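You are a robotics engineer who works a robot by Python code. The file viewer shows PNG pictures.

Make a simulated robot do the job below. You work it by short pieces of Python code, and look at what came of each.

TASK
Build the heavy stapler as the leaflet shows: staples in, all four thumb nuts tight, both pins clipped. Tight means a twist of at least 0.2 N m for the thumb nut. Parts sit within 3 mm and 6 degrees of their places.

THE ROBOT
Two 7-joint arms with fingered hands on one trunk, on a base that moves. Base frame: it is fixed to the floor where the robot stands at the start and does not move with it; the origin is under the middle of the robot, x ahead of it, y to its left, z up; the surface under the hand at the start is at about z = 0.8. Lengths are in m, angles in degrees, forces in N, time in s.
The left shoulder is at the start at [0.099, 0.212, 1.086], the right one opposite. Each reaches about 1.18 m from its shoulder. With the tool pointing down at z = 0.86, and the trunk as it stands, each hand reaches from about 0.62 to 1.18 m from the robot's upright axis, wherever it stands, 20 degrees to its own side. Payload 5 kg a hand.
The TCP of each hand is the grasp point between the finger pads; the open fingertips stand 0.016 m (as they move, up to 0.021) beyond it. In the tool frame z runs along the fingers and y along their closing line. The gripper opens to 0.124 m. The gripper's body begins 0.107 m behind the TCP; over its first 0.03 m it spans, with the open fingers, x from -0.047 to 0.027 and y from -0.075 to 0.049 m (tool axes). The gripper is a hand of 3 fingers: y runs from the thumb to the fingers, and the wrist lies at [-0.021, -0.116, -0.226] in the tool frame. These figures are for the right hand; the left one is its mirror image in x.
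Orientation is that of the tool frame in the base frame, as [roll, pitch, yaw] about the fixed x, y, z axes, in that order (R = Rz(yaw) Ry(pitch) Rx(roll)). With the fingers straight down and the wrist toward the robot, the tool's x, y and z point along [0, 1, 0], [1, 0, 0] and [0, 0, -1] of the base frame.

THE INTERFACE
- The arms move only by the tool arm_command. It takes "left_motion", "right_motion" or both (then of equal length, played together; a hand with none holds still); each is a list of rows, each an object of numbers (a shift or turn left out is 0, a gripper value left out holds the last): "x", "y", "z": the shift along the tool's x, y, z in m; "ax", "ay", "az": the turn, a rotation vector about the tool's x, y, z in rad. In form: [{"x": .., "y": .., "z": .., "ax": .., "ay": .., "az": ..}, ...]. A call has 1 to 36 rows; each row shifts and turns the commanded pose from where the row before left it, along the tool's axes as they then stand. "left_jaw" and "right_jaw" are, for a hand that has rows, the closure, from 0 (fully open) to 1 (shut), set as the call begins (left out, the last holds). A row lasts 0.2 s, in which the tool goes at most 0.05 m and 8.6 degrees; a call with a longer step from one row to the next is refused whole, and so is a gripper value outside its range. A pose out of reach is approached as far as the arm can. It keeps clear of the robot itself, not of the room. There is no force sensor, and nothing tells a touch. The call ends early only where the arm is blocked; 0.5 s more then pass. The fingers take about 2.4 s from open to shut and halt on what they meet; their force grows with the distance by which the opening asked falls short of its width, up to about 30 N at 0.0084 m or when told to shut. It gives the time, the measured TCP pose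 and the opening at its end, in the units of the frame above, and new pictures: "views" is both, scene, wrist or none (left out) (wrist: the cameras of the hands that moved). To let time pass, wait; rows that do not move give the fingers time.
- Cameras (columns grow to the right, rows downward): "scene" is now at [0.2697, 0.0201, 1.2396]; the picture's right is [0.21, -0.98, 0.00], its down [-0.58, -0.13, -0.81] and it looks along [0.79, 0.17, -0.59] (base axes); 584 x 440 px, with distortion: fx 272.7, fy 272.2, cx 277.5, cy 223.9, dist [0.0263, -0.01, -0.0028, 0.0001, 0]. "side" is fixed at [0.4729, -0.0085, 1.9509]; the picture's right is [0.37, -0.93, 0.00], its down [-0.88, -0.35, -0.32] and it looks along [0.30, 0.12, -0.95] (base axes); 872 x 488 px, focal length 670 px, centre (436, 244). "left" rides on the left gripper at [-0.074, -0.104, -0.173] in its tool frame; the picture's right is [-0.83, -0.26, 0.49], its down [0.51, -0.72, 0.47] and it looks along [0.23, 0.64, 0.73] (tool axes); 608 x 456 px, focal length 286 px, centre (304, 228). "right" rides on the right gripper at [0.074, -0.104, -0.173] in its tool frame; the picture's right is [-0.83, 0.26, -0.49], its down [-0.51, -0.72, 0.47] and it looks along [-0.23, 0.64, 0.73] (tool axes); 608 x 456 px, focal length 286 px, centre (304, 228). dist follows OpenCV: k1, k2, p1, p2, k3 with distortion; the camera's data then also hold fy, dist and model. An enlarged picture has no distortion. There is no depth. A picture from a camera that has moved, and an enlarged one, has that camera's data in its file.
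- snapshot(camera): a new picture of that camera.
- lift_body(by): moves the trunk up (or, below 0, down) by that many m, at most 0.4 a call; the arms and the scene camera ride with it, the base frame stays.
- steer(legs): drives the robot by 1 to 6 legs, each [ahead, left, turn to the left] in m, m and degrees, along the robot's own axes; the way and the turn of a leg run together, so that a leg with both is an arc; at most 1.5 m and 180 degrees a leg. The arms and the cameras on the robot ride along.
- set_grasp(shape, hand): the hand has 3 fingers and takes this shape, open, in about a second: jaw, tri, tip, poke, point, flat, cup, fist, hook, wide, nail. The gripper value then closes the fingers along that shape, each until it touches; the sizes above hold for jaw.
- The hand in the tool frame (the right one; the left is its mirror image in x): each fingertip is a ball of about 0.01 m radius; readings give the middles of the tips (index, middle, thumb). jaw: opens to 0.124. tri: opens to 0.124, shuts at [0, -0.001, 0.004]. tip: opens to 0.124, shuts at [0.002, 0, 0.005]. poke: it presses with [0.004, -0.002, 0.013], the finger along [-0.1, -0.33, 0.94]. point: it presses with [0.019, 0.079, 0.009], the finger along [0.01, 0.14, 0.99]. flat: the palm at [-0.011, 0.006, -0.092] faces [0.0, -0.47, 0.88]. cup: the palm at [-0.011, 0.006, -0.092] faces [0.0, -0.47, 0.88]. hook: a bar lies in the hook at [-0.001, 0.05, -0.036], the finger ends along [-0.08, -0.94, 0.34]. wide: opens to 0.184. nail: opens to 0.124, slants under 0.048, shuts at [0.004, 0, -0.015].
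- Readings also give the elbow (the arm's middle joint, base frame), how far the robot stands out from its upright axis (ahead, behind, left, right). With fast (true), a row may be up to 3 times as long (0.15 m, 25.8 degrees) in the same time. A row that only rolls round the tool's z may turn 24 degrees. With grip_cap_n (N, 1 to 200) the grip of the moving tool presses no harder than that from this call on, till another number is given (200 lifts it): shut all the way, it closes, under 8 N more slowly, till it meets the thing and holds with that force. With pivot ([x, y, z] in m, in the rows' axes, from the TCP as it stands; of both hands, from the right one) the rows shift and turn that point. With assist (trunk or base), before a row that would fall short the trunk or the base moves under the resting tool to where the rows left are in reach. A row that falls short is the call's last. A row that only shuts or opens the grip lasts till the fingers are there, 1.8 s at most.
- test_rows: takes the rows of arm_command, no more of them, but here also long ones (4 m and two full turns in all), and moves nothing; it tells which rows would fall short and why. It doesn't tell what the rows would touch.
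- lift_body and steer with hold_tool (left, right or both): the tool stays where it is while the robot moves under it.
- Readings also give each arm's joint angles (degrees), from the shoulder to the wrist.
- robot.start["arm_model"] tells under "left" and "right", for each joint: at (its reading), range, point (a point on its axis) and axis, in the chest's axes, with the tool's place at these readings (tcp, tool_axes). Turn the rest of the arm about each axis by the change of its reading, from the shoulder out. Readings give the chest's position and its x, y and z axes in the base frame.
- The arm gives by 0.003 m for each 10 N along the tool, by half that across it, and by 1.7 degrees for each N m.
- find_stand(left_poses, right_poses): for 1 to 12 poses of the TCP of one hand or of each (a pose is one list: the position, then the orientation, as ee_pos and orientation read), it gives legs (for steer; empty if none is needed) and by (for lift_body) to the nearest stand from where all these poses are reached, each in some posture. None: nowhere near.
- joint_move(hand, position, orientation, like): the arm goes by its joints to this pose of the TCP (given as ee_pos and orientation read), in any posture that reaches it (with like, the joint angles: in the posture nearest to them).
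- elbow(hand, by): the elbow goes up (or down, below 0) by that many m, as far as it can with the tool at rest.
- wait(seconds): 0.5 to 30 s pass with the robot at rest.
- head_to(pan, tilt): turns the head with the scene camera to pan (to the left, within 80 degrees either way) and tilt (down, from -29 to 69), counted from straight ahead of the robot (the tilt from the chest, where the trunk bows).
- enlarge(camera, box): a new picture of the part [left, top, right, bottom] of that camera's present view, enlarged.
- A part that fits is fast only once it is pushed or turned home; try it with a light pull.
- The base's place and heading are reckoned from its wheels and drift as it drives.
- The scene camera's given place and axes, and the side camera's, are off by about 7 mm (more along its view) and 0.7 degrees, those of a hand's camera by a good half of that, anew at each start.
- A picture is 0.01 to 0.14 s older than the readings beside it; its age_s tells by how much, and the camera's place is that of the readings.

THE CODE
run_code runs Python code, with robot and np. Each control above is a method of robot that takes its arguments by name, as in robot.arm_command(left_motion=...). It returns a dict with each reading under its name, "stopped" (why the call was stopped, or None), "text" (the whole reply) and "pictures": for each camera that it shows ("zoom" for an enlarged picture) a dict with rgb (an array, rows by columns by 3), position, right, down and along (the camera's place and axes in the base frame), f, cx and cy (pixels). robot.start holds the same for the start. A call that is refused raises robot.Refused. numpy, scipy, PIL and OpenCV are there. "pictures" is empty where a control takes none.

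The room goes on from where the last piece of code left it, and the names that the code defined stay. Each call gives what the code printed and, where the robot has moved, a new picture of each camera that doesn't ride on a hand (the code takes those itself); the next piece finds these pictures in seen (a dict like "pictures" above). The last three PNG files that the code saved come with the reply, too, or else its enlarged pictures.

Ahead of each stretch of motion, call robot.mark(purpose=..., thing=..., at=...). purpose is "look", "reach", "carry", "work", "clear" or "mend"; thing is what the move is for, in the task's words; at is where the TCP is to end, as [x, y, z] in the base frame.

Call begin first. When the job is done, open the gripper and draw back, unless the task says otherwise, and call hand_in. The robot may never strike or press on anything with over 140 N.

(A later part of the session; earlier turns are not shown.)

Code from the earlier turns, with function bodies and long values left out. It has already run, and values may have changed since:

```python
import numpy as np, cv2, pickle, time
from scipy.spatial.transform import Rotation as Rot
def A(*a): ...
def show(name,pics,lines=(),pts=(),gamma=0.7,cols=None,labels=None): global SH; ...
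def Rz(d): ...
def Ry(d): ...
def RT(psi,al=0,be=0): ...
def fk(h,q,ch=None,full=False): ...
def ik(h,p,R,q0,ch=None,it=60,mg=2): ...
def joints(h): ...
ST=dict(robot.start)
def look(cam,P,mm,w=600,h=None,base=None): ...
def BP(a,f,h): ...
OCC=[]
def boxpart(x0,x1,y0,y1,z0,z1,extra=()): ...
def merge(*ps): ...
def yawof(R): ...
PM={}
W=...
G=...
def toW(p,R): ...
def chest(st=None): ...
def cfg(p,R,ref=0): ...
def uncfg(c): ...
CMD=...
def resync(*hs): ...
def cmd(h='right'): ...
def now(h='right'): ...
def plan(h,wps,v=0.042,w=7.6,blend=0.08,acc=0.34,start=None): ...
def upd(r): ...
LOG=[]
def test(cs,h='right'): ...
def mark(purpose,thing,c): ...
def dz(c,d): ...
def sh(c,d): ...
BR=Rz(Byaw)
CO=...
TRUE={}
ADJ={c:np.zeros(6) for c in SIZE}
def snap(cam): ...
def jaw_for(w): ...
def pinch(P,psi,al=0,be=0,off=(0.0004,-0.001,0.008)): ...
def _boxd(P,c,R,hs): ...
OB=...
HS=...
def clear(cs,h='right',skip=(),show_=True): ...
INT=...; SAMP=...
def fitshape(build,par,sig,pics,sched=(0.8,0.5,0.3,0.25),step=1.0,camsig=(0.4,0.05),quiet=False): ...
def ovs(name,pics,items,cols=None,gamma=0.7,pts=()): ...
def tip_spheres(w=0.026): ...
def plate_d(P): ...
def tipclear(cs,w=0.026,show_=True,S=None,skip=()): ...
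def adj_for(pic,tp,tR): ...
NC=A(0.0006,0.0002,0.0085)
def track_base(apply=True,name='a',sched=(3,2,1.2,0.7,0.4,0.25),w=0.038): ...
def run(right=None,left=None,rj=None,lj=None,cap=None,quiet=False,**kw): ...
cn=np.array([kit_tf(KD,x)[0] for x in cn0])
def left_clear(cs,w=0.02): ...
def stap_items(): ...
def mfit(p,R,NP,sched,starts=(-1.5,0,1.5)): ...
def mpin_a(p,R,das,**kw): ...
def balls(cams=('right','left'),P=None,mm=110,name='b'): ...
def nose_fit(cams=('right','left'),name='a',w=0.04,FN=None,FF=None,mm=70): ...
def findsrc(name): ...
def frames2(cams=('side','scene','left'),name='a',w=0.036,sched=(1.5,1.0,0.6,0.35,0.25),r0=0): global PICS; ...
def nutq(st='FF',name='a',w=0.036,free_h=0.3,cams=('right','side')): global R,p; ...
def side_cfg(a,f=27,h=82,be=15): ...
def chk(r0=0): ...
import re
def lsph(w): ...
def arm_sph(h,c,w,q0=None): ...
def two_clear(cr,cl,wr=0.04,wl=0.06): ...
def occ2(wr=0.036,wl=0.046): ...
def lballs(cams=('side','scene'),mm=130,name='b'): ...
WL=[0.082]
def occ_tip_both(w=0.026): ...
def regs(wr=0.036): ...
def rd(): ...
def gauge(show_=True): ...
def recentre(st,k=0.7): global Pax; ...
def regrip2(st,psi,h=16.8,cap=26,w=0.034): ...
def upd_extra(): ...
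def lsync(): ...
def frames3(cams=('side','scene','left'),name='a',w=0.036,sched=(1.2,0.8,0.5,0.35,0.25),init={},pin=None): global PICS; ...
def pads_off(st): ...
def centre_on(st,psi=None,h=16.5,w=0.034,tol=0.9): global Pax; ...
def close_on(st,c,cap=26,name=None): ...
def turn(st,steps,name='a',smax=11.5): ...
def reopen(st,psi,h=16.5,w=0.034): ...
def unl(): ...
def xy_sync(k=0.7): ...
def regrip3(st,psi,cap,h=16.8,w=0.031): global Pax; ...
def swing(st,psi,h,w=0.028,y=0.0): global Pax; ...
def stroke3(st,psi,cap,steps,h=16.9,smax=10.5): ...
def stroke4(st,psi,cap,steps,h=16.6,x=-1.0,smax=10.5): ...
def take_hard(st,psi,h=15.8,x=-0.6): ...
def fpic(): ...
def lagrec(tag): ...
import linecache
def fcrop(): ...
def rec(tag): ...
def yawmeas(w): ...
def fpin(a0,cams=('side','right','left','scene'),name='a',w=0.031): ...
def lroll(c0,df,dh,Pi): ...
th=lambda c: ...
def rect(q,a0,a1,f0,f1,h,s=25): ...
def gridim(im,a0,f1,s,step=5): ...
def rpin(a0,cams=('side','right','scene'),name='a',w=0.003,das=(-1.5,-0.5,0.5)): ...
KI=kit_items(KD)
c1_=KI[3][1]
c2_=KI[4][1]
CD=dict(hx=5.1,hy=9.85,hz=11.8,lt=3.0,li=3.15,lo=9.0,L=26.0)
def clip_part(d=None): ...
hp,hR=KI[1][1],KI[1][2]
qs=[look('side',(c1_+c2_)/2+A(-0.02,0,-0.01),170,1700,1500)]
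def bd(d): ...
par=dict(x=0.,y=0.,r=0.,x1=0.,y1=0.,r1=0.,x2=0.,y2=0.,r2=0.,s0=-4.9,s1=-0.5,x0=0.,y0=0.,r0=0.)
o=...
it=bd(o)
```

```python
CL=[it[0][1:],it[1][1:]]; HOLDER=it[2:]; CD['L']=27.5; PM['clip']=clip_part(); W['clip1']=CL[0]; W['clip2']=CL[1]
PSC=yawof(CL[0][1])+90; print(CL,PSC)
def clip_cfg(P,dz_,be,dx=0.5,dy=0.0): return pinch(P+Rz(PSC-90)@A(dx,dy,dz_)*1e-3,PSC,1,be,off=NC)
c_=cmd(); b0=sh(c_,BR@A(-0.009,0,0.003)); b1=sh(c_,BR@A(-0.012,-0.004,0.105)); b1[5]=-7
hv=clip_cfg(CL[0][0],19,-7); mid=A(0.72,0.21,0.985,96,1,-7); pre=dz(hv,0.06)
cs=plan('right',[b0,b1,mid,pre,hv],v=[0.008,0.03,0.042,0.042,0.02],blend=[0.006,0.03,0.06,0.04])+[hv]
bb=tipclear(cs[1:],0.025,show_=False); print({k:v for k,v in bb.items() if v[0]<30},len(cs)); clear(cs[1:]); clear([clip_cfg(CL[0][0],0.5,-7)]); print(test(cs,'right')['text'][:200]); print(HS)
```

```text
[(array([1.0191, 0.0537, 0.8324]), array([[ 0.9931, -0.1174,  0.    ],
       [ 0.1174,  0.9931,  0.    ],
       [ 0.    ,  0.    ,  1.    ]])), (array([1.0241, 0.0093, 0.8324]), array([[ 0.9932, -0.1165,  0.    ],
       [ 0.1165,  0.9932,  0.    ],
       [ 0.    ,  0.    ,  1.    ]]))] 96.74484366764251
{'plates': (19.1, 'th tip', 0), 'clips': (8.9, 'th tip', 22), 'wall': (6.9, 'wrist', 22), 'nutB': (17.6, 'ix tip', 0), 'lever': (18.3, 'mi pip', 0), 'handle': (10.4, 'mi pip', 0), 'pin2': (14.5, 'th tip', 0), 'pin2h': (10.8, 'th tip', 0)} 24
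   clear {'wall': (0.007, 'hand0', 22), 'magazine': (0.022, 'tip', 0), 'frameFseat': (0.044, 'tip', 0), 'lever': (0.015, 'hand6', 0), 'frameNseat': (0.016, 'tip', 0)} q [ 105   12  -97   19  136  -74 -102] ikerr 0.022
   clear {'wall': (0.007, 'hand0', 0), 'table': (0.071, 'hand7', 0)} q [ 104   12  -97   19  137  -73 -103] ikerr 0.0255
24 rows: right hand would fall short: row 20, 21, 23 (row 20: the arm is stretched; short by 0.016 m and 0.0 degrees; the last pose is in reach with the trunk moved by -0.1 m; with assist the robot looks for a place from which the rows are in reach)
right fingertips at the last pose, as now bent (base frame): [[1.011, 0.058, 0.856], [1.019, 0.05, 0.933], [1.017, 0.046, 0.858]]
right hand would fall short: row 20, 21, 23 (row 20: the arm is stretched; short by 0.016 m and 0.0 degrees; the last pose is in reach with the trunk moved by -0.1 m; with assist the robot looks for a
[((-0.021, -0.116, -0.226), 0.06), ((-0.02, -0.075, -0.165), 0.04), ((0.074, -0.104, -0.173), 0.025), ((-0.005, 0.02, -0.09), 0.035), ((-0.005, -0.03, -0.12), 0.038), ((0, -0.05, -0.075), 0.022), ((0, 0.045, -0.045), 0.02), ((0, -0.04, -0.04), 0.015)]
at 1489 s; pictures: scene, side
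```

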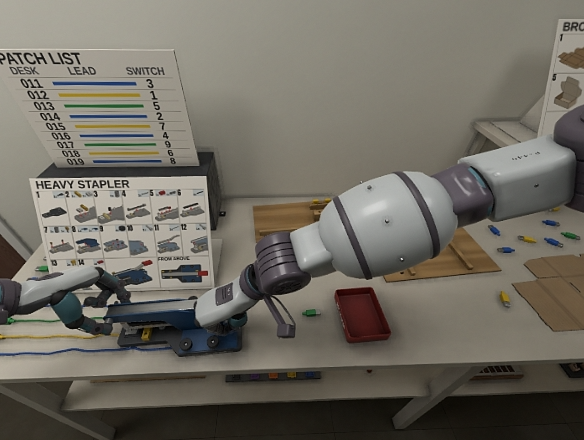

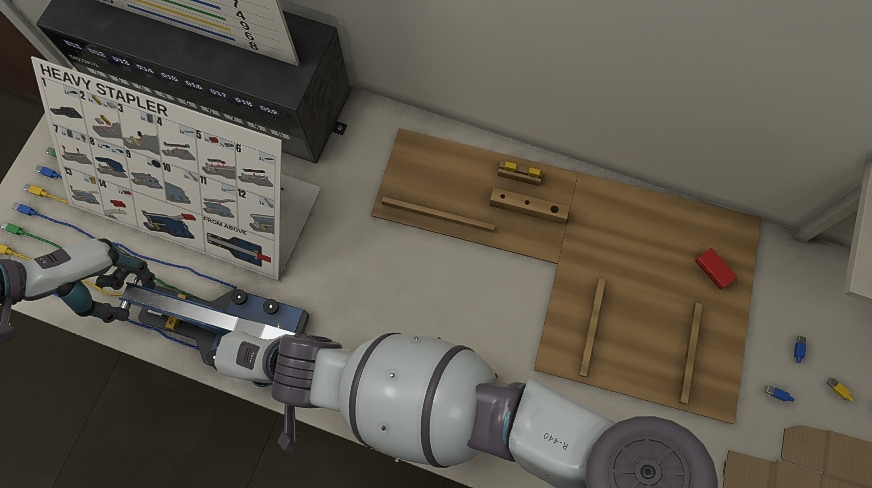

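```python
seen_=[]
for t in LOG:
    m=re.search(r'robot x, y, heading: (.*)',t); m2=re.search(r'chest position: (.*)',t); m3=re.search(r'^t: (.*)',t)
    if m and m2:
        v=(tuple(np.round(eval(m.group(1)),2)),round(eval(m2.group(1))[2],1))
        if not seen_ or seen_[-1][0]!=v: seen_.append((v,m3.group(1) if m3 else ''))
print([(tuple(float(x) for x in a[0]),a[1],b) for a,b in seen_])
allk=sorted([k for k in linecache.cache if k.startswith('code')],key=lambda k:int(k[4:]))
hits=[k for k in allk if re.search(r'steer|drive\(',''.join(linecache.cache[k][2]))]; print(hits)
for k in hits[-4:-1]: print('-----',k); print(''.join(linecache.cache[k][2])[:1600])
for n in ['toW','toRaw','drive','rebase','resync','cmd','now','ik']:
    try: print(findsrc(n)[:1200])
    except Exception as e: print(n,'?')
print([ (j['range']) for j in robot.start['arm_model']['right']['joints']] if 'joints' in robot.start['arm_model']['right'] else robot.start['arm_model']['right'])
```

```text
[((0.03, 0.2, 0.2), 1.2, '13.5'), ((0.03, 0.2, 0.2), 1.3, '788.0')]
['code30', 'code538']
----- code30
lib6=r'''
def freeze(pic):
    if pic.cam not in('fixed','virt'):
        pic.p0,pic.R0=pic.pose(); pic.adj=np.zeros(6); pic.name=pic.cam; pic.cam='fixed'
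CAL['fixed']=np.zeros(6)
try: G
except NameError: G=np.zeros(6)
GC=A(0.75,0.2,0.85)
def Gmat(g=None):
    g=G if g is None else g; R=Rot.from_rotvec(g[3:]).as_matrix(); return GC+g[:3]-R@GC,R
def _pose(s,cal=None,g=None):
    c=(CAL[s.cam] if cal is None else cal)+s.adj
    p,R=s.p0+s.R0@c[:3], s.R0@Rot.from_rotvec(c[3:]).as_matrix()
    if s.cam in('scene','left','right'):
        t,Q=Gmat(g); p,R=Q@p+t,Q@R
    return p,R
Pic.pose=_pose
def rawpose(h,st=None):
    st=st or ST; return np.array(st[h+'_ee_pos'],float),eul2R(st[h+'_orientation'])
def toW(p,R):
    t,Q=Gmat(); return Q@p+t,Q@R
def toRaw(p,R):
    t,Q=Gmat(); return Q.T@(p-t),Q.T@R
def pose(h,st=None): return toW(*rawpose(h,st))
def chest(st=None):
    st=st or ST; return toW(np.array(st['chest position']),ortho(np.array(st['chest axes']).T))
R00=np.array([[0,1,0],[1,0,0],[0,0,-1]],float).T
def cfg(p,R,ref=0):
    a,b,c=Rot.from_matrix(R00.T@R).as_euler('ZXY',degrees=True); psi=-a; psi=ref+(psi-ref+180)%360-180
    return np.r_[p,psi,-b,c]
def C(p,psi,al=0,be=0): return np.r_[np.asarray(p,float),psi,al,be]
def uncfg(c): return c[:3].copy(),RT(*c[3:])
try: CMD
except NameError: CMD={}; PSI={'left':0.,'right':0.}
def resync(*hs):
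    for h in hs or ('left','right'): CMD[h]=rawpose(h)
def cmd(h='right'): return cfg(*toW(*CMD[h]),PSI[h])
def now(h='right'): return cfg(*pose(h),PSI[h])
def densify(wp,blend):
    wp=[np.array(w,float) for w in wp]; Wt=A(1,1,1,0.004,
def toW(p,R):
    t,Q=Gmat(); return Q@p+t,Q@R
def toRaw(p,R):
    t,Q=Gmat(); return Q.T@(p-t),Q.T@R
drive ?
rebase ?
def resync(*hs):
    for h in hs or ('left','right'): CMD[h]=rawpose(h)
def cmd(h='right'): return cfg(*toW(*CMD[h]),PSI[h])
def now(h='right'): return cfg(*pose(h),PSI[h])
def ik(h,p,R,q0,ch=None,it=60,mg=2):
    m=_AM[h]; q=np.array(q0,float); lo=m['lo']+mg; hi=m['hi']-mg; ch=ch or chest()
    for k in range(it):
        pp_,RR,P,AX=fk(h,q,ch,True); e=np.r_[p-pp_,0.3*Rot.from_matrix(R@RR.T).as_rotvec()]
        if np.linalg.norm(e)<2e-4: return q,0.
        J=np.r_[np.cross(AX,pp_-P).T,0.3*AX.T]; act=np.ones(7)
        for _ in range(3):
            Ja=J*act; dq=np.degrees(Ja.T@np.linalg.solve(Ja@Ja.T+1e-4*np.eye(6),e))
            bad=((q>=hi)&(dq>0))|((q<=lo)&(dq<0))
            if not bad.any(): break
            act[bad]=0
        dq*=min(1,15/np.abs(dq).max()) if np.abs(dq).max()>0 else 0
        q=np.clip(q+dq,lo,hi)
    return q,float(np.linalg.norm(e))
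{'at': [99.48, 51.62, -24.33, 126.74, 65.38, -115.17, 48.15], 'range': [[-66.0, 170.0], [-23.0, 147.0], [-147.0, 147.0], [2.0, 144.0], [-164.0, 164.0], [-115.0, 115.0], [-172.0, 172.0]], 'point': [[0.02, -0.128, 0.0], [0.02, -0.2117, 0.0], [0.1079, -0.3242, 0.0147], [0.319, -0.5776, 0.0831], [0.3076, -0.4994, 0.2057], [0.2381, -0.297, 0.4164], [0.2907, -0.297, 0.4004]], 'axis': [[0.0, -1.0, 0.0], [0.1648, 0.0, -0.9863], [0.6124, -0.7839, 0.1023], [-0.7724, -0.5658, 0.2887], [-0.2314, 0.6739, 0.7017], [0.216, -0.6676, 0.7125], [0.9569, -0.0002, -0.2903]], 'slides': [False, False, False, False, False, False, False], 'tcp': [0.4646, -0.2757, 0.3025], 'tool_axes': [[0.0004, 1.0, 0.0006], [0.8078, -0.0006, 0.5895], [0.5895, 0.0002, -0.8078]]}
at 1489 s; pictures: none, as the robot has not moved
```

```python
hits=[k for k in allk if re.search(r'lift_body|legs=',''.join(linecache.cache[k][2]))]; print(hits)
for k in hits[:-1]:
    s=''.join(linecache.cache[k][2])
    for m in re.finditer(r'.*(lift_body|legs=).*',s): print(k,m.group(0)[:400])
print(G, findsrc('call') if 'call' in globals() else '')
print(findsrc('_run0')[:1800] if False else '')
i=[k for k in allk if 'def rows_of' in ''.join(linecache.cache[k][2])]; print(i)
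s=''.join(linecache.cache[i[0]][2]); j=s.find('def rows_of'); print(s[j:j+3500])
s=''.join(linecache.cache[i[-1]][2]); j=s.find('def rows_of'); print(s[j:j+1500])
print(robot.start['text'][:2500])
```

```text
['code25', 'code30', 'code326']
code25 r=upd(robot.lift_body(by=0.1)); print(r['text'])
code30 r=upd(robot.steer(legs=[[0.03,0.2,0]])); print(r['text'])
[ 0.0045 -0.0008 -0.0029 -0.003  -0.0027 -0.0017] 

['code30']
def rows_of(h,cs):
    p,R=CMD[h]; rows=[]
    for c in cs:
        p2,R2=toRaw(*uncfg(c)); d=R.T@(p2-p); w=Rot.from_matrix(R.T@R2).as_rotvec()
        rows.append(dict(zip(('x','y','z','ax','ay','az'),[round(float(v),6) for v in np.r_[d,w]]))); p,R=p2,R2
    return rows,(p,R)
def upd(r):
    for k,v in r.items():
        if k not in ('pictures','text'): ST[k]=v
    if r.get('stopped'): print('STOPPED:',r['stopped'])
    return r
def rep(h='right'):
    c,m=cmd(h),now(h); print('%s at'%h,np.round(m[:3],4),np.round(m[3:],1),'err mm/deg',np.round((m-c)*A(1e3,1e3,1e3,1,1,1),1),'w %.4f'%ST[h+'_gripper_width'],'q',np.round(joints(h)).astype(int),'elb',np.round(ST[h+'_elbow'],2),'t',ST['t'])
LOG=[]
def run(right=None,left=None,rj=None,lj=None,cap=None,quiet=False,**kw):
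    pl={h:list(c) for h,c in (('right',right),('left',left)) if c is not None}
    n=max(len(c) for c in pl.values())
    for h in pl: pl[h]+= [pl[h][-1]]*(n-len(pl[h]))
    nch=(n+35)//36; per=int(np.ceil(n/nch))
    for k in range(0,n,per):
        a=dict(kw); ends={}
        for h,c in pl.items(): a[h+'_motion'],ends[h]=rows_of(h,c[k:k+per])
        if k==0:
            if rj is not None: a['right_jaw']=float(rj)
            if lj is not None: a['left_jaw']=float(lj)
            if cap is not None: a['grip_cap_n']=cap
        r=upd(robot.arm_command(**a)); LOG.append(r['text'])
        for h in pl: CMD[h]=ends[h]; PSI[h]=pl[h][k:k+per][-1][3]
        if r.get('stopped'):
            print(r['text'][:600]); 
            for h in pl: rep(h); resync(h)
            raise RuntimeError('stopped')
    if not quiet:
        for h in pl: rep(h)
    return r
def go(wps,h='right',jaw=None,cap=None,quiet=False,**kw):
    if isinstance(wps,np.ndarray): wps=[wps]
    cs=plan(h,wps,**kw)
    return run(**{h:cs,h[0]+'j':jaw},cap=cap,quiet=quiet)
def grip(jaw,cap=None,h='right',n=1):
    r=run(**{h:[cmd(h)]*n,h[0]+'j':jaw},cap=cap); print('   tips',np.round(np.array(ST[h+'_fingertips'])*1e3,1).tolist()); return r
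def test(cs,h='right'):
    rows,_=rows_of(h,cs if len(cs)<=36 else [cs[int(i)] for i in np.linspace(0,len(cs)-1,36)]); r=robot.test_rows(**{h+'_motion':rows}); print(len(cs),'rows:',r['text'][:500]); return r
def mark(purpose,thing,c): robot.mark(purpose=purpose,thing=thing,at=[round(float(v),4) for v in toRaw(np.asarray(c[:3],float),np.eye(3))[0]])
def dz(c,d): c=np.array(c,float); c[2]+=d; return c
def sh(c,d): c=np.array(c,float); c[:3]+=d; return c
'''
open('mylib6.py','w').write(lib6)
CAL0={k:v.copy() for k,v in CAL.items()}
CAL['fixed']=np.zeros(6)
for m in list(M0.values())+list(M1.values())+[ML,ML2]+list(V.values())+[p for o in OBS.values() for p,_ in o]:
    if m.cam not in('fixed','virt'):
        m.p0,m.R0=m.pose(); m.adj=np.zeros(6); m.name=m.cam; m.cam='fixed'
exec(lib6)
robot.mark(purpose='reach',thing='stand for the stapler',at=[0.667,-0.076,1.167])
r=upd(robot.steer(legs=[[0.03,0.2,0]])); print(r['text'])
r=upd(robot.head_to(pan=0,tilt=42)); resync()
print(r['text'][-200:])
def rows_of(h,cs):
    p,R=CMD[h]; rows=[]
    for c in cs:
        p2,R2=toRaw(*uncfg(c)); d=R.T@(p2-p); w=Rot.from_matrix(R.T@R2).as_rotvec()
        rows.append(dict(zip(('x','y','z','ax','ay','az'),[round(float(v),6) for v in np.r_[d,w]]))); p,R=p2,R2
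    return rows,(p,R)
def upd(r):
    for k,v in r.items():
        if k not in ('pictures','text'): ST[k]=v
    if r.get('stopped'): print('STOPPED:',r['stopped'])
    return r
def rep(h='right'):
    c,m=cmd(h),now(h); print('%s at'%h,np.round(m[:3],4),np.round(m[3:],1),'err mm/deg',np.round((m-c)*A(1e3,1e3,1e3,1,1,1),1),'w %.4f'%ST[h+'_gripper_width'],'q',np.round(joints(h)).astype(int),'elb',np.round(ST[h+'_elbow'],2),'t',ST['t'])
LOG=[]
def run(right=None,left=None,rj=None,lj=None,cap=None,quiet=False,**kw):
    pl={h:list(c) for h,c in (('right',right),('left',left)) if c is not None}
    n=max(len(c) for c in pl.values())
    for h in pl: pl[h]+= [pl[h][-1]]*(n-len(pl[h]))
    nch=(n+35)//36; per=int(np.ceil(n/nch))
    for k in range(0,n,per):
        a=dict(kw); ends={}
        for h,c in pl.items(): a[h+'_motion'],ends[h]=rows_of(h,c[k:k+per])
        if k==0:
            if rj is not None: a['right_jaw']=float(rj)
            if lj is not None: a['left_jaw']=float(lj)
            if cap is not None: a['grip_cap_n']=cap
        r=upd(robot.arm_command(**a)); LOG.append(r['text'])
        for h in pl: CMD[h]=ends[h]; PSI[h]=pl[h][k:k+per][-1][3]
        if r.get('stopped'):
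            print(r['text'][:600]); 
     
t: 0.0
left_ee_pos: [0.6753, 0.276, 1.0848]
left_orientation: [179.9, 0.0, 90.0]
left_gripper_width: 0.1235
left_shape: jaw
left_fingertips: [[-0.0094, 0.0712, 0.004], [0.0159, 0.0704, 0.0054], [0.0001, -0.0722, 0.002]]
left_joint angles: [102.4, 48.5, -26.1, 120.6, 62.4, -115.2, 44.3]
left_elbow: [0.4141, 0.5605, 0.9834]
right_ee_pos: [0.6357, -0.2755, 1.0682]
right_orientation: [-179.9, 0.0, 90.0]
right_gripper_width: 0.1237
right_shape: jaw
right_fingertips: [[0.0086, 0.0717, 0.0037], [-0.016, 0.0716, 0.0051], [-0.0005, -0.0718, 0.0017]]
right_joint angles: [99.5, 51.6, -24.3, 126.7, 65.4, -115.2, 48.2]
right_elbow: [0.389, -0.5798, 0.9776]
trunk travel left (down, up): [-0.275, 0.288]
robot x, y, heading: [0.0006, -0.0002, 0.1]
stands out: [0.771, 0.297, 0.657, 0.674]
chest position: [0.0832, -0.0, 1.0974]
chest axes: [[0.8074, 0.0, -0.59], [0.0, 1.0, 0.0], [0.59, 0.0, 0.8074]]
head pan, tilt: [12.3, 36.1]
at 1489 s; pictures: none, as the robot has not moved
```

```python
t=LOG[0]; print(re.search(r'chest position: (.*)',t).group(1),re.search(r'chest axes: (.*)',t).group(1)); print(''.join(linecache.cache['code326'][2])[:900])
def chest_at(z):
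    zs=[1.0974,eval(re.search(r'chest position: (.*)',LOG[0]).group(1))[2],1.2728]; xs=[0.0832+0.0328,eval(re.search(r'chest position: (.*)',LOG[0]).group(1))[0],0.0776]
    ps=[36.16,np.degrees(np.arcsin(-eval(re.search(r'chest axes: (.*)',LOG[0]).group(1))[0][2])),24.9]
    return toW(A(np.interp(z,zs,xs),0.1966,z),Ry(np.interp(z,zs,ps)))
def ikpath(h,cs,ch,q=None):
    q=joints(h) if q is None else q; em=0
    for c in cs: q,e=ik(h,*uncfg(c),q,ch); em=max(em,e)
    return np.round(q).astype(int),round(em,4)
T={'clip1':clip_cfg(CL[0][0],0.5,-6),'clip2':clip_cfg(CL[1][0],0.5,-6),'front':pinch(BP(22.5,83,101),95,1,-6),'rear':pinch(BP(27,-155,58),91,1,8),'grip':pinch(A(0.978,-0.351,0.812),-32,1,0),'grip2':pinch(A(0.978,-0.351,0.812),58,1,0),'gripon':pinch(BP(0,-195,105),5,1,0)}
for z in(1.2728,1.19,1.16,1.13):
    ch=chest_at(z); print(z)
    for n,c in T.items():
        s=A(0.72,0.15,0.98,90,1,0); print('   ',n,*ikpath('right',[cmd()+(s-cmd())*u for u in np.linspace(0,1,6)]+[s+(c-s)*u for u in np.linspace(0,1,10)],ch))
```

```text
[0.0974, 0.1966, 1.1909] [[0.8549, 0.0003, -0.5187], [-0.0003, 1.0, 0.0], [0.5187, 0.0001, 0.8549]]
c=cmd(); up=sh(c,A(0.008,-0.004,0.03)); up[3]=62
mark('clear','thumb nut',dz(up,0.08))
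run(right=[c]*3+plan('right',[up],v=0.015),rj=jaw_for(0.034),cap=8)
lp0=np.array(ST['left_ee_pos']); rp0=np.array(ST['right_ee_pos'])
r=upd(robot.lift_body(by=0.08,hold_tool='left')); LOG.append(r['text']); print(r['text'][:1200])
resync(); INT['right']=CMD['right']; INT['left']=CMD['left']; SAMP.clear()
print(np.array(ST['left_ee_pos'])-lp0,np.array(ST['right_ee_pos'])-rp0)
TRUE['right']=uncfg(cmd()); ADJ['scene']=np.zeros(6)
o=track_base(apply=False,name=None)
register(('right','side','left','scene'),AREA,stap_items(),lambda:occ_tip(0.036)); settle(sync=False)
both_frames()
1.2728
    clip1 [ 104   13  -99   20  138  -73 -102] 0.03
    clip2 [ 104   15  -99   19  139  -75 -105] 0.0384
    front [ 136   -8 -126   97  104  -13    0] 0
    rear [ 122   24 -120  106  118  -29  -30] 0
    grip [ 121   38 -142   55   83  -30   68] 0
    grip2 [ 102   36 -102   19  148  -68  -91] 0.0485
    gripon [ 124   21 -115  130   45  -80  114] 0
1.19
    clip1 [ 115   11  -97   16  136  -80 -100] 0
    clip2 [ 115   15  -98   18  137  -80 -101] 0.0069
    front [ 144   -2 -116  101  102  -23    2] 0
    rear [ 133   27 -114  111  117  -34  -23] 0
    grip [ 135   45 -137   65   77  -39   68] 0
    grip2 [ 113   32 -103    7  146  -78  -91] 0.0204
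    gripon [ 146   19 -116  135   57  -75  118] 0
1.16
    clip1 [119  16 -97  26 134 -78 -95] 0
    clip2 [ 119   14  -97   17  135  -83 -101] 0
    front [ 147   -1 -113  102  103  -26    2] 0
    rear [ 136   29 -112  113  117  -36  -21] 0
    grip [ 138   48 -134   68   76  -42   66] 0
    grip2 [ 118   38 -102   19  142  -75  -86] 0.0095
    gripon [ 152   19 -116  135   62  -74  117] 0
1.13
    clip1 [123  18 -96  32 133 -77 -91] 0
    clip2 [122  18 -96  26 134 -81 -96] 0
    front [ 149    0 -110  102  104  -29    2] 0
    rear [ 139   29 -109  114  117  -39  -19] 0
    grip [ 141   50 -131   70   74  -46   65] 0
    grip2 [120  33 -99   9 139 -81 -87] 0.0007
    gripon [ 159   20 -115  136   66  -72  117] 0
at 1489 s; pictures: none, as the robot has not moved
```

```python
CH=chest_at(1.133); t0L,R0L=CO['left']; rng=np.random.default_rng(0)
SL=lsph(0.05); SLc=np.array([s[0] for s in SL if s[2]!='camera']); SLr=np.array([s[1] for s in SL if s[2]!='camera'])
TG=np.array([BP(19,83,76),BP(19,83,84),BP(22,83,104),BP(19,-155,32),BP(19,-155,42),BP(27,-155,60)])
def segd(E,T_,Cs):
    d=T_-E; u=np.clip((Cs-E)@d/(d@d),0,1); return np.linalg.norm(Cs-E-u[:,None]*d,axis=1)
def rsph(c,w=0.02):
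    p,R=uncfg(c); S=tip_spheres(w); return np.array([p+R@s[0] for s in S]),np.array([s[1] for s in S])
RF,RR_=rsph(T['front']),rsph(T['rear']); Rl0=uncfg(cmd('left'))[1]
def lscore(x,full=False):
    E=BP(*x[:3]); R=RT(*x[3:]); p=E-R@t0L; Rc=R@R0L; X=(TG-E)@Rc; uv=X[:,:2]/X[:,2:]*286
    fov=min((304-np.abs(uv[:,0])).min(),(228-np.abs(uv[:,1])).min()) if X[:,2].min()>0 else -500
    Cs=p+SLc@R.T; own=min((segd(E,t,Cs)-SLr).min() for t in TG)*1e3
    rt=min(min((segd(E,t,RF[0])-RF[1]).min() for t in TG[:2]),min((segd(E,t,RR_[0])-RR_[1]).min() for t in TG[3:5]))*1e3
    Ca=np.r_[Cs,[E]]; ra=np.r_[SLr,0.025]
    cl=min(min(_boxd(P,*OB['leaflet'])-r,P[2]-r-0.802,plate_d(P)-r-0.01,_boxd(P,BP(0,0,-8),BR,A(0.035,0.1,0.03))-r) for P,r in zip(Ca,ra))*1e3
    two=(np.linalg.norm(Ca[:,None]-RF[0][None],axis=2)-ra[:,None]-RF[1][None]).min()*1e3
    ang=np.degrees(Rot.from_matrix(Rl0.T@R).magnitude()); az=np.degrees(np.arctan2(x[0]-19,x[1]-83)); az2=np.degrees(np.arctan2(x[0]-19,x[1]+155))
    pen=lambda v,m,k:k*max(0,m-v)
    s=ang*0.25+np.linalg.norm(p-cmd('left')[:3])*100+x[1]*0.03+pen(fov,30,1)+pen(own,8,5)+pen(rt,2,6)+pen(cl,35,3)+pen(two,50,2)+pen(x[0],32,2)+abs(az)*0.8
    return (s,dict(fov=round(fov),own=round(own,1),rt=round(rt,1),cl=round(cl),two=round(two),ang=round(ang),az=round(az),p=np.round(p,3))) if full else s
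from scipy.optimize import minimize
res=[]
for k in range(14):
    x0=A(40,rng.uniform(260,420),rng.uniform(100,200),rng.uniform(-110,-20),rng.uniform(-10,50),rng.uniform(-60,30))
    r=minimize(lscore,x0,method='Nelder-Mead',options=dict(maxfev=500,initial_simplex=np.r_[[x0],x0+np.diag([15,50,40,25,20,20])])); res.append((r.fun,r.x))
res.sort(key=lambda r:r[0])
for s,x in res[:6]:
    R=RT(*x[3:]); c=cfg(BP(*x[:3])-R@t0L,R,-40); print(round(s,1),np.round(x),lscore(x,True)[1],ikpath('left',[cmd('left')+(c-cmd('left'))*u for u in np.linspace(0,1,10)],CH))
```

```text
40.6 [ 32. 372. 143. -49.  32. -52.] {'fov': 208, 'own': np.float64(35.1), 'rt': np.float64(2.0), 'cl': 35, 'two': 50, 'ang': 60, 'az': 3, 'p': array([0.601, 0.646, 0.87 ])} (array([  49,   39,   22,   84,  123, -112,  -26]), 0)
41.4 [ 32. 370. 142. -53.  36. -44.] {'fov': 210, 'own': np.float64(40.8), 'rt': np.float64(2.1), 'cl': 35, 'two': 60, 'ang': 60, 'az': 3, 'p': array([0.617, 0.647, 0.873])} (array([  51,   39,   22,   84,  121, -110,  -33]), 0)
41.8 [ 32. 382. 143. -48.  35. -52.] {'fov': 196, 'own': np.float64(34.1), 'rt': np.float64(2.1), 'cl': 38, 'two': 53, 'ang': 61, 'az': 2, 'p': array([0.605, 0.653, 0.88 ])} (array([  50,   38,   23,   83,  124, -111,  -26]), 0)
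42.1 [ 32. 366. 142. -58.  39. -34.] {'fov': 209, 'own': np.float64(45.4), 'rt': np.float64(2.0), 'cl': 35, 'two': 62, 'ang': 61, 'az': 3, 'p': array([0.629, 0.645, 0.875])} (array([  51,   39,   21,   85,  120, -109,  -40]), 0)
42.7 [ 32. 399. 149. -46.  23. -61.] {'fov': 210, 'own': np.float64(33.1), 'rt': np.float64(2.0), 'cl': 35, 'two': 59, 'ang': 58, 'az': 2, 'p': array([0.577, 0.675, 0.865])} (array([  47,   43,   20,   81,  126, -113,  -18]), 0)
43.3 [ 32. 330. 134. -74.  48. -10.] {'fov': 187, 'own': np.float64(49.3), 'rt': np.float64(2.0), 'cl': 35, 'two': 50, 'ang': 71, 'az': 3, 'p': array([0.655, 0.609, 0.9  ])} (array([  53,   36,   22,   90,  120, -104,  -54]), 0)
at 1489 s; pictures: none, as the robot has not moved
```

```python
xL=A(34,350,138,-68,44,-17); RL=RT(*xL[3:]); LV=cfg(BP(*xL[:3])-RL@t0L,RL,-40); print(LV,lscore(xL,True))
DZ=0.14; l0=cmd('left'); l1=sh(l0,BR@A(0.0,0.002,0.045)); l2=dz(LV,DZ)
ls=[l0]*2+plan('left',[l1,l2],v=[0.015,0.04],blend=[0.02])
bb=tipclear(ls[2:],0.056,show_=False,S=lsph(0.056)); print({k:v for k,v in bb.items() if v[0]<40},len(ls)); clear(ls[2:],'left'); print(test(ls,'left')['text'][:100])
c_=cmd(); b0=sh(c_,BR@A(-0.009,0,0.003)); b1=sh(c_,BR@A(-0.012,-0.004,0.115)); b1[5]=-7
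pre=sh(clip_cfg(CL[0][0],55,-6),A(-0.022,0,DZ))
cs=plan('right',[b0,b1,pre],v=[0.008,0.03,0.042],blend=[0.006,0.04])
bb=tipclear(cs[1:],0.025,show_=False); print({k:v for k,v in bb.items() if v[0]<30},len(cs)); clear(cs[1:]); print(test(cs,'right')['text'][:100]); print(two_clear(cs,ls,0.025,0.056))
_ch=chest; chest=lambda st=None:CH
q=ikpath('left',ls+[LV],CH)[0]; P_=fk('left',q,CH,True)[2]; print('left after',q,'elbow',P_[3].round(3),'wrist',P_[5].round(3)); clear(ls[-5:]+[LV],'left'); clear(cs[-6:]+[dz(pre,-DZ),clip_cfg(CL[0][0],0.5,-6)])
chest=_ch
```

```text
[  0.6545   0.6343   0.8867 -68.      44.     -17.    ] (np.float64(53.31251304627679), {'fov': 191, 'own': np.float64(49.3), 'rt': np.float64(2.0), 'cl': 32, 'two': 63, 'ang': 65, 'az': 3, 'p': array([0.655, 0.634, 0.887])})
{'plates': (0.5, 'ix tip', 0), 'pin1': (2.7, 'th tip', 0), 'lever': (3.1, 'ix tip', 0)} 16
   clear {'magazine': (0.002, 'tip', 0), 'frameFseat': (0.007, 'tip', 0), 'lever': (-0.016, 'tip', 0), 'frameNseat': (-0.01, 'tip', 0)} q [  47   38   19   83  116 -105  -52] ikerr 0.0
16 rows: every row is in reach
left fingertips at the last pose, as now bent (base frame): [[0.657, 0.609, 1.046], [0.663, 0.678, 1.063], [0.642, 0.649, 1.006]]
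every row is in reach
left fingertips at the last pose, as now bent (base frame): [[0.657, 0.609, 1.
{'plates': (19.1, 'th tip', 0), 'wall': (24.8, 'wrist', 18), 'nutB': (18.1, 'ix tip', 0), 'lever': (18.5, 'mi pip', 0), 'handle': (10.3, 'mi pip', 0), 'pin2': (14.6, 'th tip', 0), 'pin2h': (10.9, 'th tip', 0)} 20
   clear {'wall': (0.025, 'hand0', 18), 'magazine': (0.022, 'tip', 0), 'frameFseat': (0.044, 'tip', 0), 'lever': (0.015, 'hand6', 0), 'frameNseat': (0.016, 'tip', 0)} q [116  17 -98  28 135 -81 -91] ikerr 0.0
20 rows: every row is in reach
right fingertips at the last pose, as now bent (base frame): [[0.989, 0.057, 1.032], [0.998, 0.05, 1.109], [0.994, 0.045, 1.034]]
every row is in reach
right fingertips at the last pose, as now bent (base frame): [[0.989, 0.057, 1
(0.162, 'mi pip', 'ix dip', 0)
left after [  53   37   23   87  117 -107  -50] elbow [0.282 0.707 0.773] wrist [0.647 0.88  0.956]
   clear {'leaflet': (0.034, 'hand1', 5), 'table': (0.005, 'fore', 5)} q [  52   40   20   87  120 -103  -52] ikerr 0.0
   clear {'wall': (0.003, 'hand0', 7), 'table': (0.071, 'hand7', 7)} q [123  18 -99  31 136 -77 -92] ikerr 0.0
at 1489 s; pictures: scene, side
```

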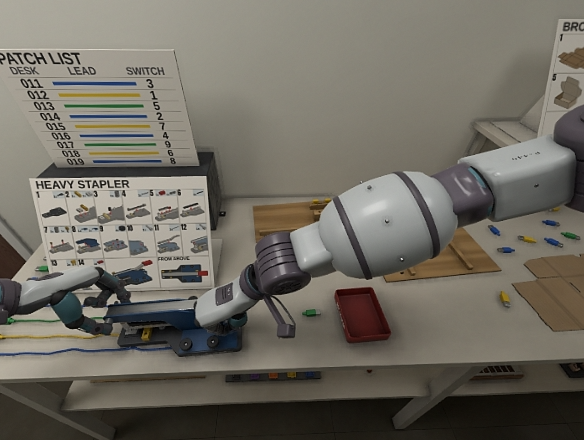

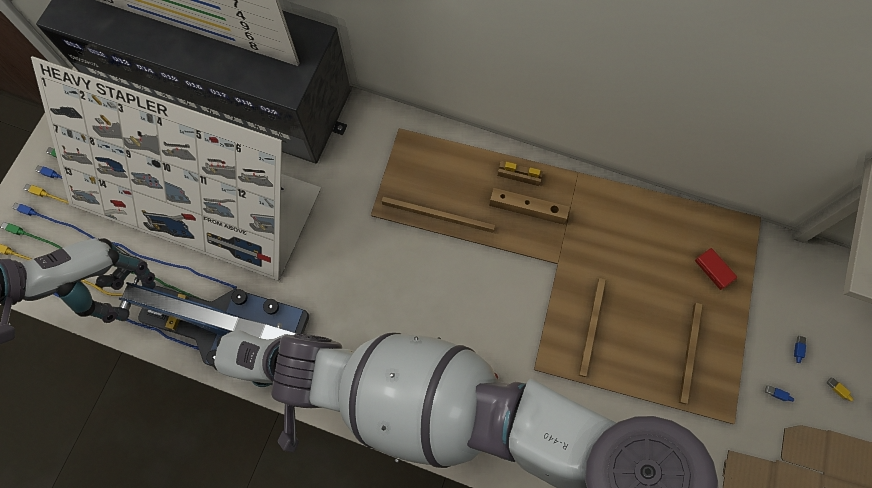

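```python
def raise_elbow(h,c,q,ch,dzz):
    p,R=uncfg(c); q,_=ik(h,p,R,q,ch); z0=fk(h,q,ch,True)[2][3][2]
    for k in range(200):
        pp_,RR,P,AX=fk(h,q,ch,True); J=np.r_[np.cross(AX,pp_-P).T,0.3*AX.T]; n=np.linalg.svd(J)[2][-1]
        if fk(h,q+n*0.5,ch,True)[2][3][2]<P[3][2]: n=-n
        q,e=ik(h,p,R,q+n*1.5,ch)
        if fk(h,q,ch,True)[2][3][2]>=z0+dzz: break
    return q,e
def fore_clear(h,q,ch):
    P=fk(h,q,ch,True)[2]; el,wr=P[3],P[5]; S=[(wr+(el-wr)*s,r) for s,r in((0,0.06),(0.15,0.05),(0.3,0.078),(0.45,0.08),(0.6,0.055),(0.8,0.055),(1,0.075))]
    return {n:round(min(_boxd(X,*OB[n])-r for X,r in S),3) for n in('table','leaflet')},el.round(3)
for d in(0.08,0.14,0.2):
    q2,e=raise_elbow('left',LV,q,CH,d); print(d,np.round(q2),e,fore_clear('left',q2,CH))
print(OB['table'],OB['leaflet'])
```

```text
0.08 [ 47.  54.   7.  87. 134. -91. -61.] 0.0 ({'table': np.float64(0.036), 'leaflet': np.float64(0.064)}, array([0.225, 0.799, 0.854]))
0.14 [ 46.  64.  -4.  87. 145. -84. -69.] 0.0 ({'table': np.float64(0.064), 'leaflet': np.float64(0.064)}, array([0.21 , 0.838, 0.916]))
0.2 [ 50.  72. -17.  87. 155. -79. -77.] 0.0 ({'table': np.float64(0.09), 'leaflet': np.float64(0.064)}, array([0.207, 0.861, 0.974]))
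(array([0.965 , 0.2   , 0.6946]), array([[ 0.9994, -0.0349,  0.    ],
       [ 0.0349,  0.9994,  0.    ],
       [ 0.    ,  0.    ,  1.    ]]), array([0.5, 2. , 0.1])) (array([0.7416, 0.5774, 0.9274]), array([[ 0.0338, -0.4969,  0.8672],
       [-0.9994, -0.0168,  0.0293],
       [ 0.    , -0.8677, -0.4972]]), array([0.212, 0.152, 0.004]))
at 1489 s; pictures: none, as the robot has not moved
```

```python
mark('reach','clip',dz(pre,-DZ)); run(right=cs,left=ls,rj=jaw_for(0.025),lj=jaw_for(0.056),cap=10)
print(ST['left_elbow'],ST['right_elbow'])
WL[0]=0; OCC[:]=[]; ADJ['side']=np.zeros(6); TRUE['right']=uncfg(cmd()); TRUE['left']=uncfg(cmd('left')); o=track_base(apply=False,name='a',w=0.025); g,q=gauge()
fpin(-27.5,cams=('side','scene'),name='b',w=0.025); rpin(-27.2,cams=('side','scene'),name=None,w=0.025)
```

```text
right at [0.9957 0.053  1.0353] [96.3  1.2 -6.4] err mm/deg [-1.6 -0.4 -0.6 -0.5  0.2 -0.4] w 0.0258 q [115  18 -94  30 132 -80 -90] elb [ 0.56 -0.12  1.27] t 1493.0
left at [0.6538 0.6324 1.0234] [-68.   44.5 -16.8] err mm/deg [-0.7 -1.8 -3.3 -0.   0.5  0.2] w 0.0564 q [  46   41   15   82  120 -102  -55] elb [0.25 0.73 0.95] t 1493.0
[0.2543, 0.7266, 0.946] [0.5641, -0.1246, 1.2686]
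  n 3380 inl 0.59 {'x': '-0.22~0.03', 'y': '0.12~0.04', 'r': '-0.12~0.01'}
  cams [[0.0, -0.0, -0.0, -0.0, -0.0, 0.0]]
   score (np.float32(1306.2275), np.int64(2376))
   gauge near-inner/far-outer: nose -12.32 14.51 | mid -12.46 14.69 | back -12.36 14.85
   sc 612 head [-27.83  83.43  77.59] tip [28.17 83.02 77.67]
   sc 612 head [-27.82  83.44  77.57] tip [28.18 82.98 77.71]
   sc 547 head [ -27.42 -155.02   35.57] tip [  28.58 -154.67   35.28]
   sc 490 head [ -26.75 -154.85   34.5 ] tip [  29.25 -154.56   34.66]
at 1493 s; pictures: scene, side, a.png, b.png
```

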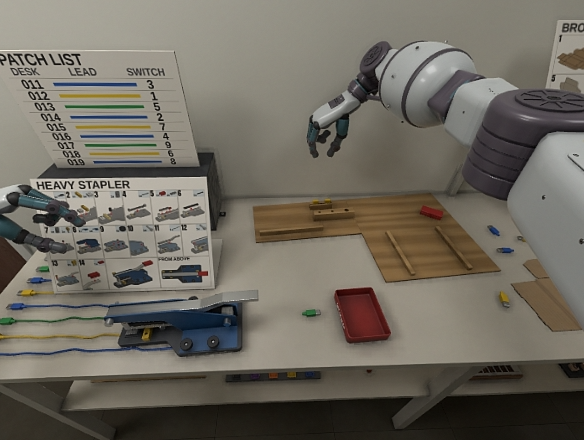

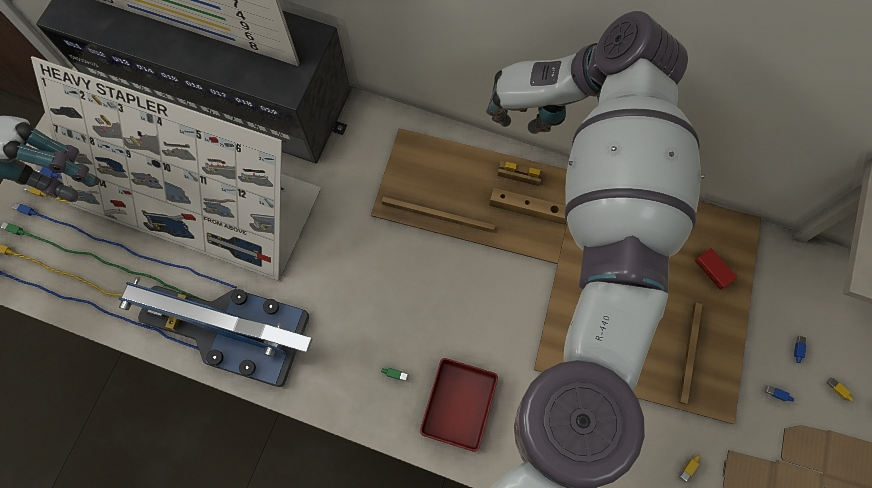

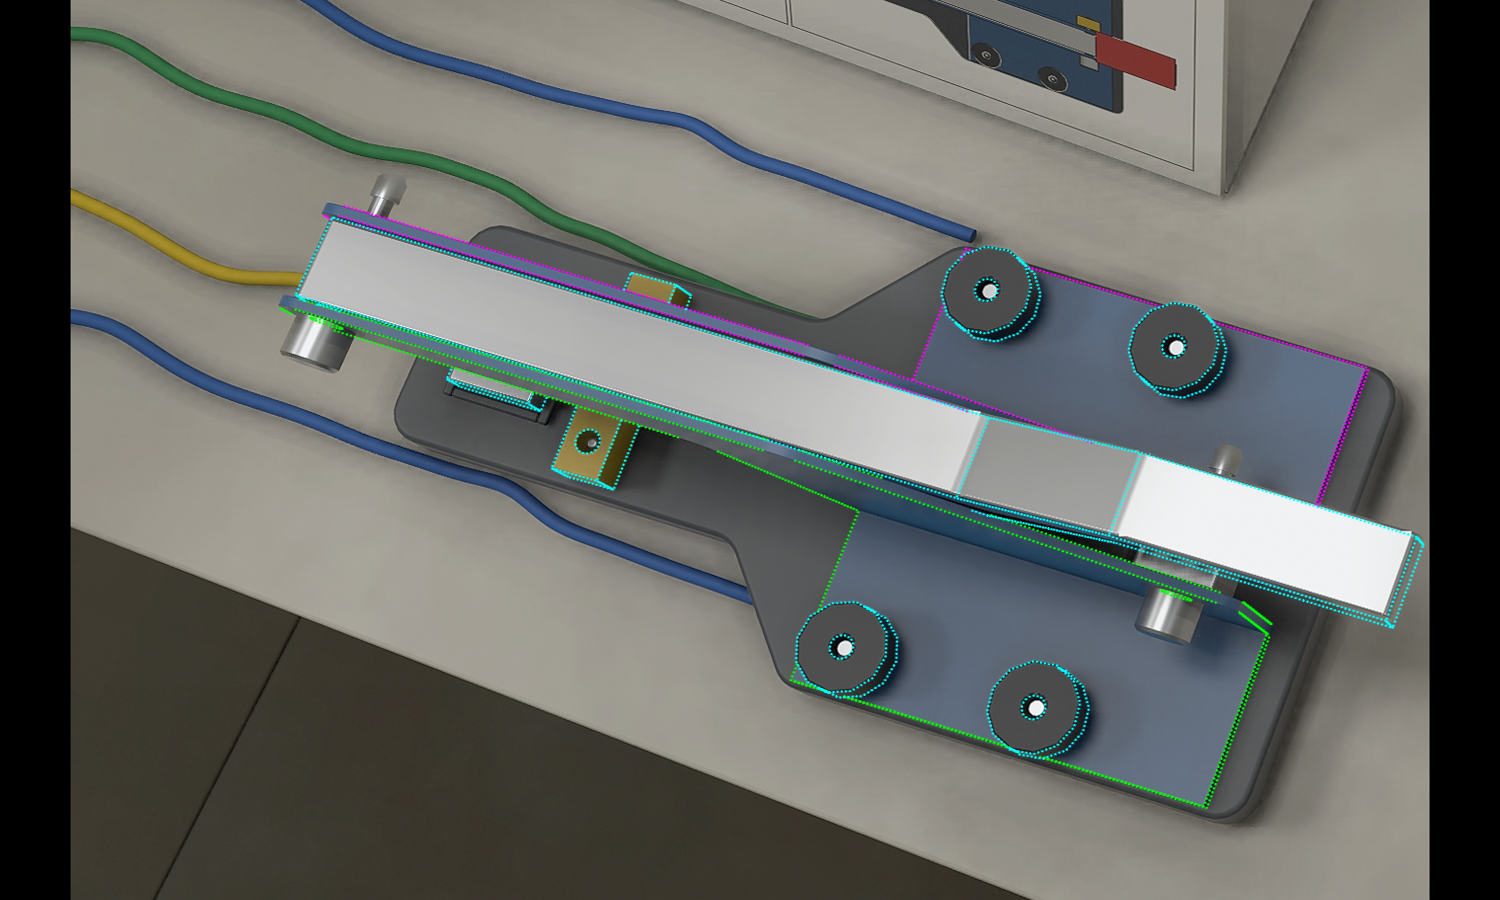

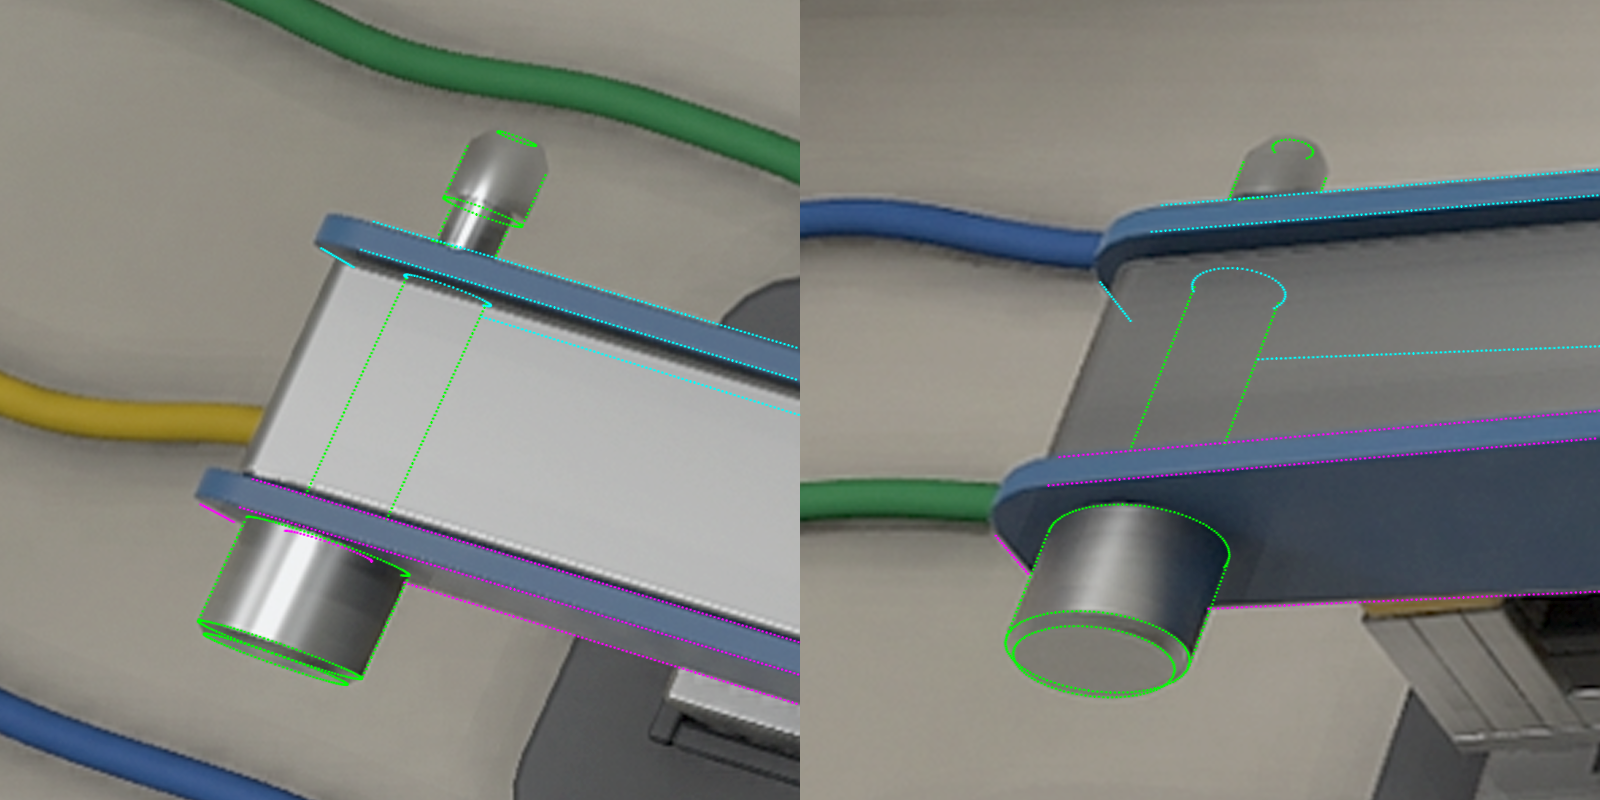

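```python
r=upd(robot.elbow(hand='left',by=0.11)); LOG.append(r['text']); print(ST['left_elbow'],joints('left'),now('left'))
q=joints('left'); q2,e=ik('left',*uncfg(dz(now('left'),-DZ)),q,CH); print(fore_clear('left',q2,CH),np.round(q2))
assert fore_clear('left',q2,CH)[0]['table']>0.04
a0,b0_=now('left'),now('right')
r=upd(robot.lift_body(by=-DZ)); LOG.append(r['text']); print(r['text'])
resync(); INT['right']=CMD['right']; INT['left']=CMD['left']; SAMP.clear(); print(now('left')-a0,now('right')-b0_)
```

```text
[0.2038, 0.8242, 1.06] [ 43.9  61.7  -9.4  82.4 143.6 -84.8 -69.8] [  0.6538   0.6324   1.0234 -68.0338  44.4373 -16.8937]
({'table': np.float64(0.062), 'leaflet': np.float64(0.062)}, array([0.208, 0.839, 0.918])) [ 46.  64.  -4.  87. 146. -83. -71.]
t: 1496.9
left_ee_pos: [0.6499, 0.6315, 0.8907]
left_orientation: [134.6, 11.7, 10.3]
left_gripper_width: 0.0564
left_shape: tip
left_fingertips: [[0.001, 0.0377, 0.0056], [0.0135, -0.0035, -0.0567], [0.0002, -0.0399, 0.0032]]
left_joint angles: [49.3, 44.5, 14.9, 86.4, 124.7, -97.9, -56.1]
left_elbow: [0.2412, 0.751, 0.8133]
right_ee_pos: [0.992, 0.0529, 0.9004]
right_orientation: [178.4, 6.3, -173.5]
right_gripper_width: 0.0258
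right_shape: tip
right_fingertips: [[0.0022, 0.0214, 0.0051], [-0.0124, -0.0038, -0.0562], [-0.0002, -0.0241, 0.0045]]
right_joint angles: [108.0, 16.9, -39.3, 42.4, 82.1, -94.3, -80.1]
right_elbow: [0.5765, -0.1314, 1.0275]
trunk travel left (down, up): [-0.319, 0.244]
robot x, y, heading: [0.0333, 0.1953, 0.2]
stands out: [1.022, 0.291, 0.745, 0.418]
chest position: [0.1025, 0.197, 1.1398]
chest axes: [[0.8291, 0.0003, -0.5591], [-0.0003, 1.0, 0.0001], [0.5591, 0.0001, 0.8291]]
head pan, tilt: [0.1, 42.0]
[ 0.0012 -0.0014 -0.1371 -0.2218 -0.0141  0.5754] [ 0.0002 -0.001  -0.1368  0.3224  0.198   0.0005]
at 1497 s; pictures: scene, side
```

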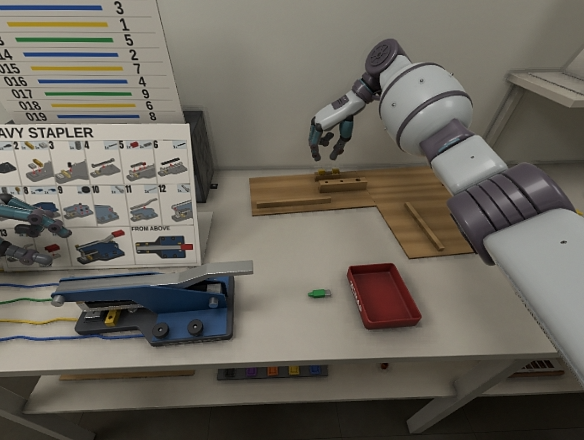

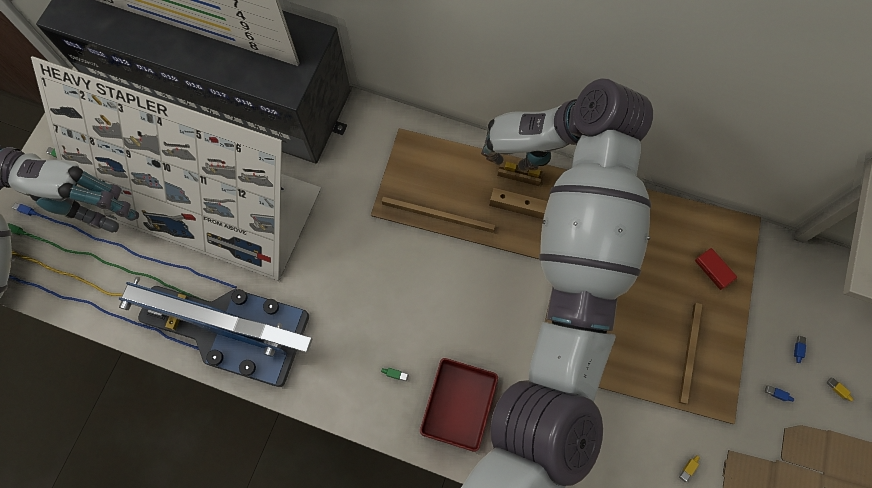

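```python
print(fore_clear('left',joints('left'),chest()),fore_clear('right',joints('right'),chest()))
TRUE['right']=uncfg(cmd()); TRUE['left']=uncfg(cmd('left')); ADJ['scene']=np.zeros(6); b=snap('left'); ADJ['left']=adj_for(b,*uncfg(cmd('left')),h='left') if 'h' in adj_for.__code__.co_varnames else np.zeros(6)
show('a',[snap('left'),snap('right')])
ovs('b',[look('left',BP(15,83,80),90,900),look('left',BP(19,-155,40),90,900)],[(PM['pin'],*W['pin1']),(PM['pin'],*W['pin2'])]+stap_items(),cols=2)
```

```text
({'table': np.float64(0.014), 'leaflet': np.float64(0.062)}, array([0.246, 0.751, 0.809])) ({'table': np.float64(0.155), 'leaflet': np.float64(0.382)}, array([ 0.577, -0.132,  1.025]))
at 1497 s; pictures: a.png, b.png
```

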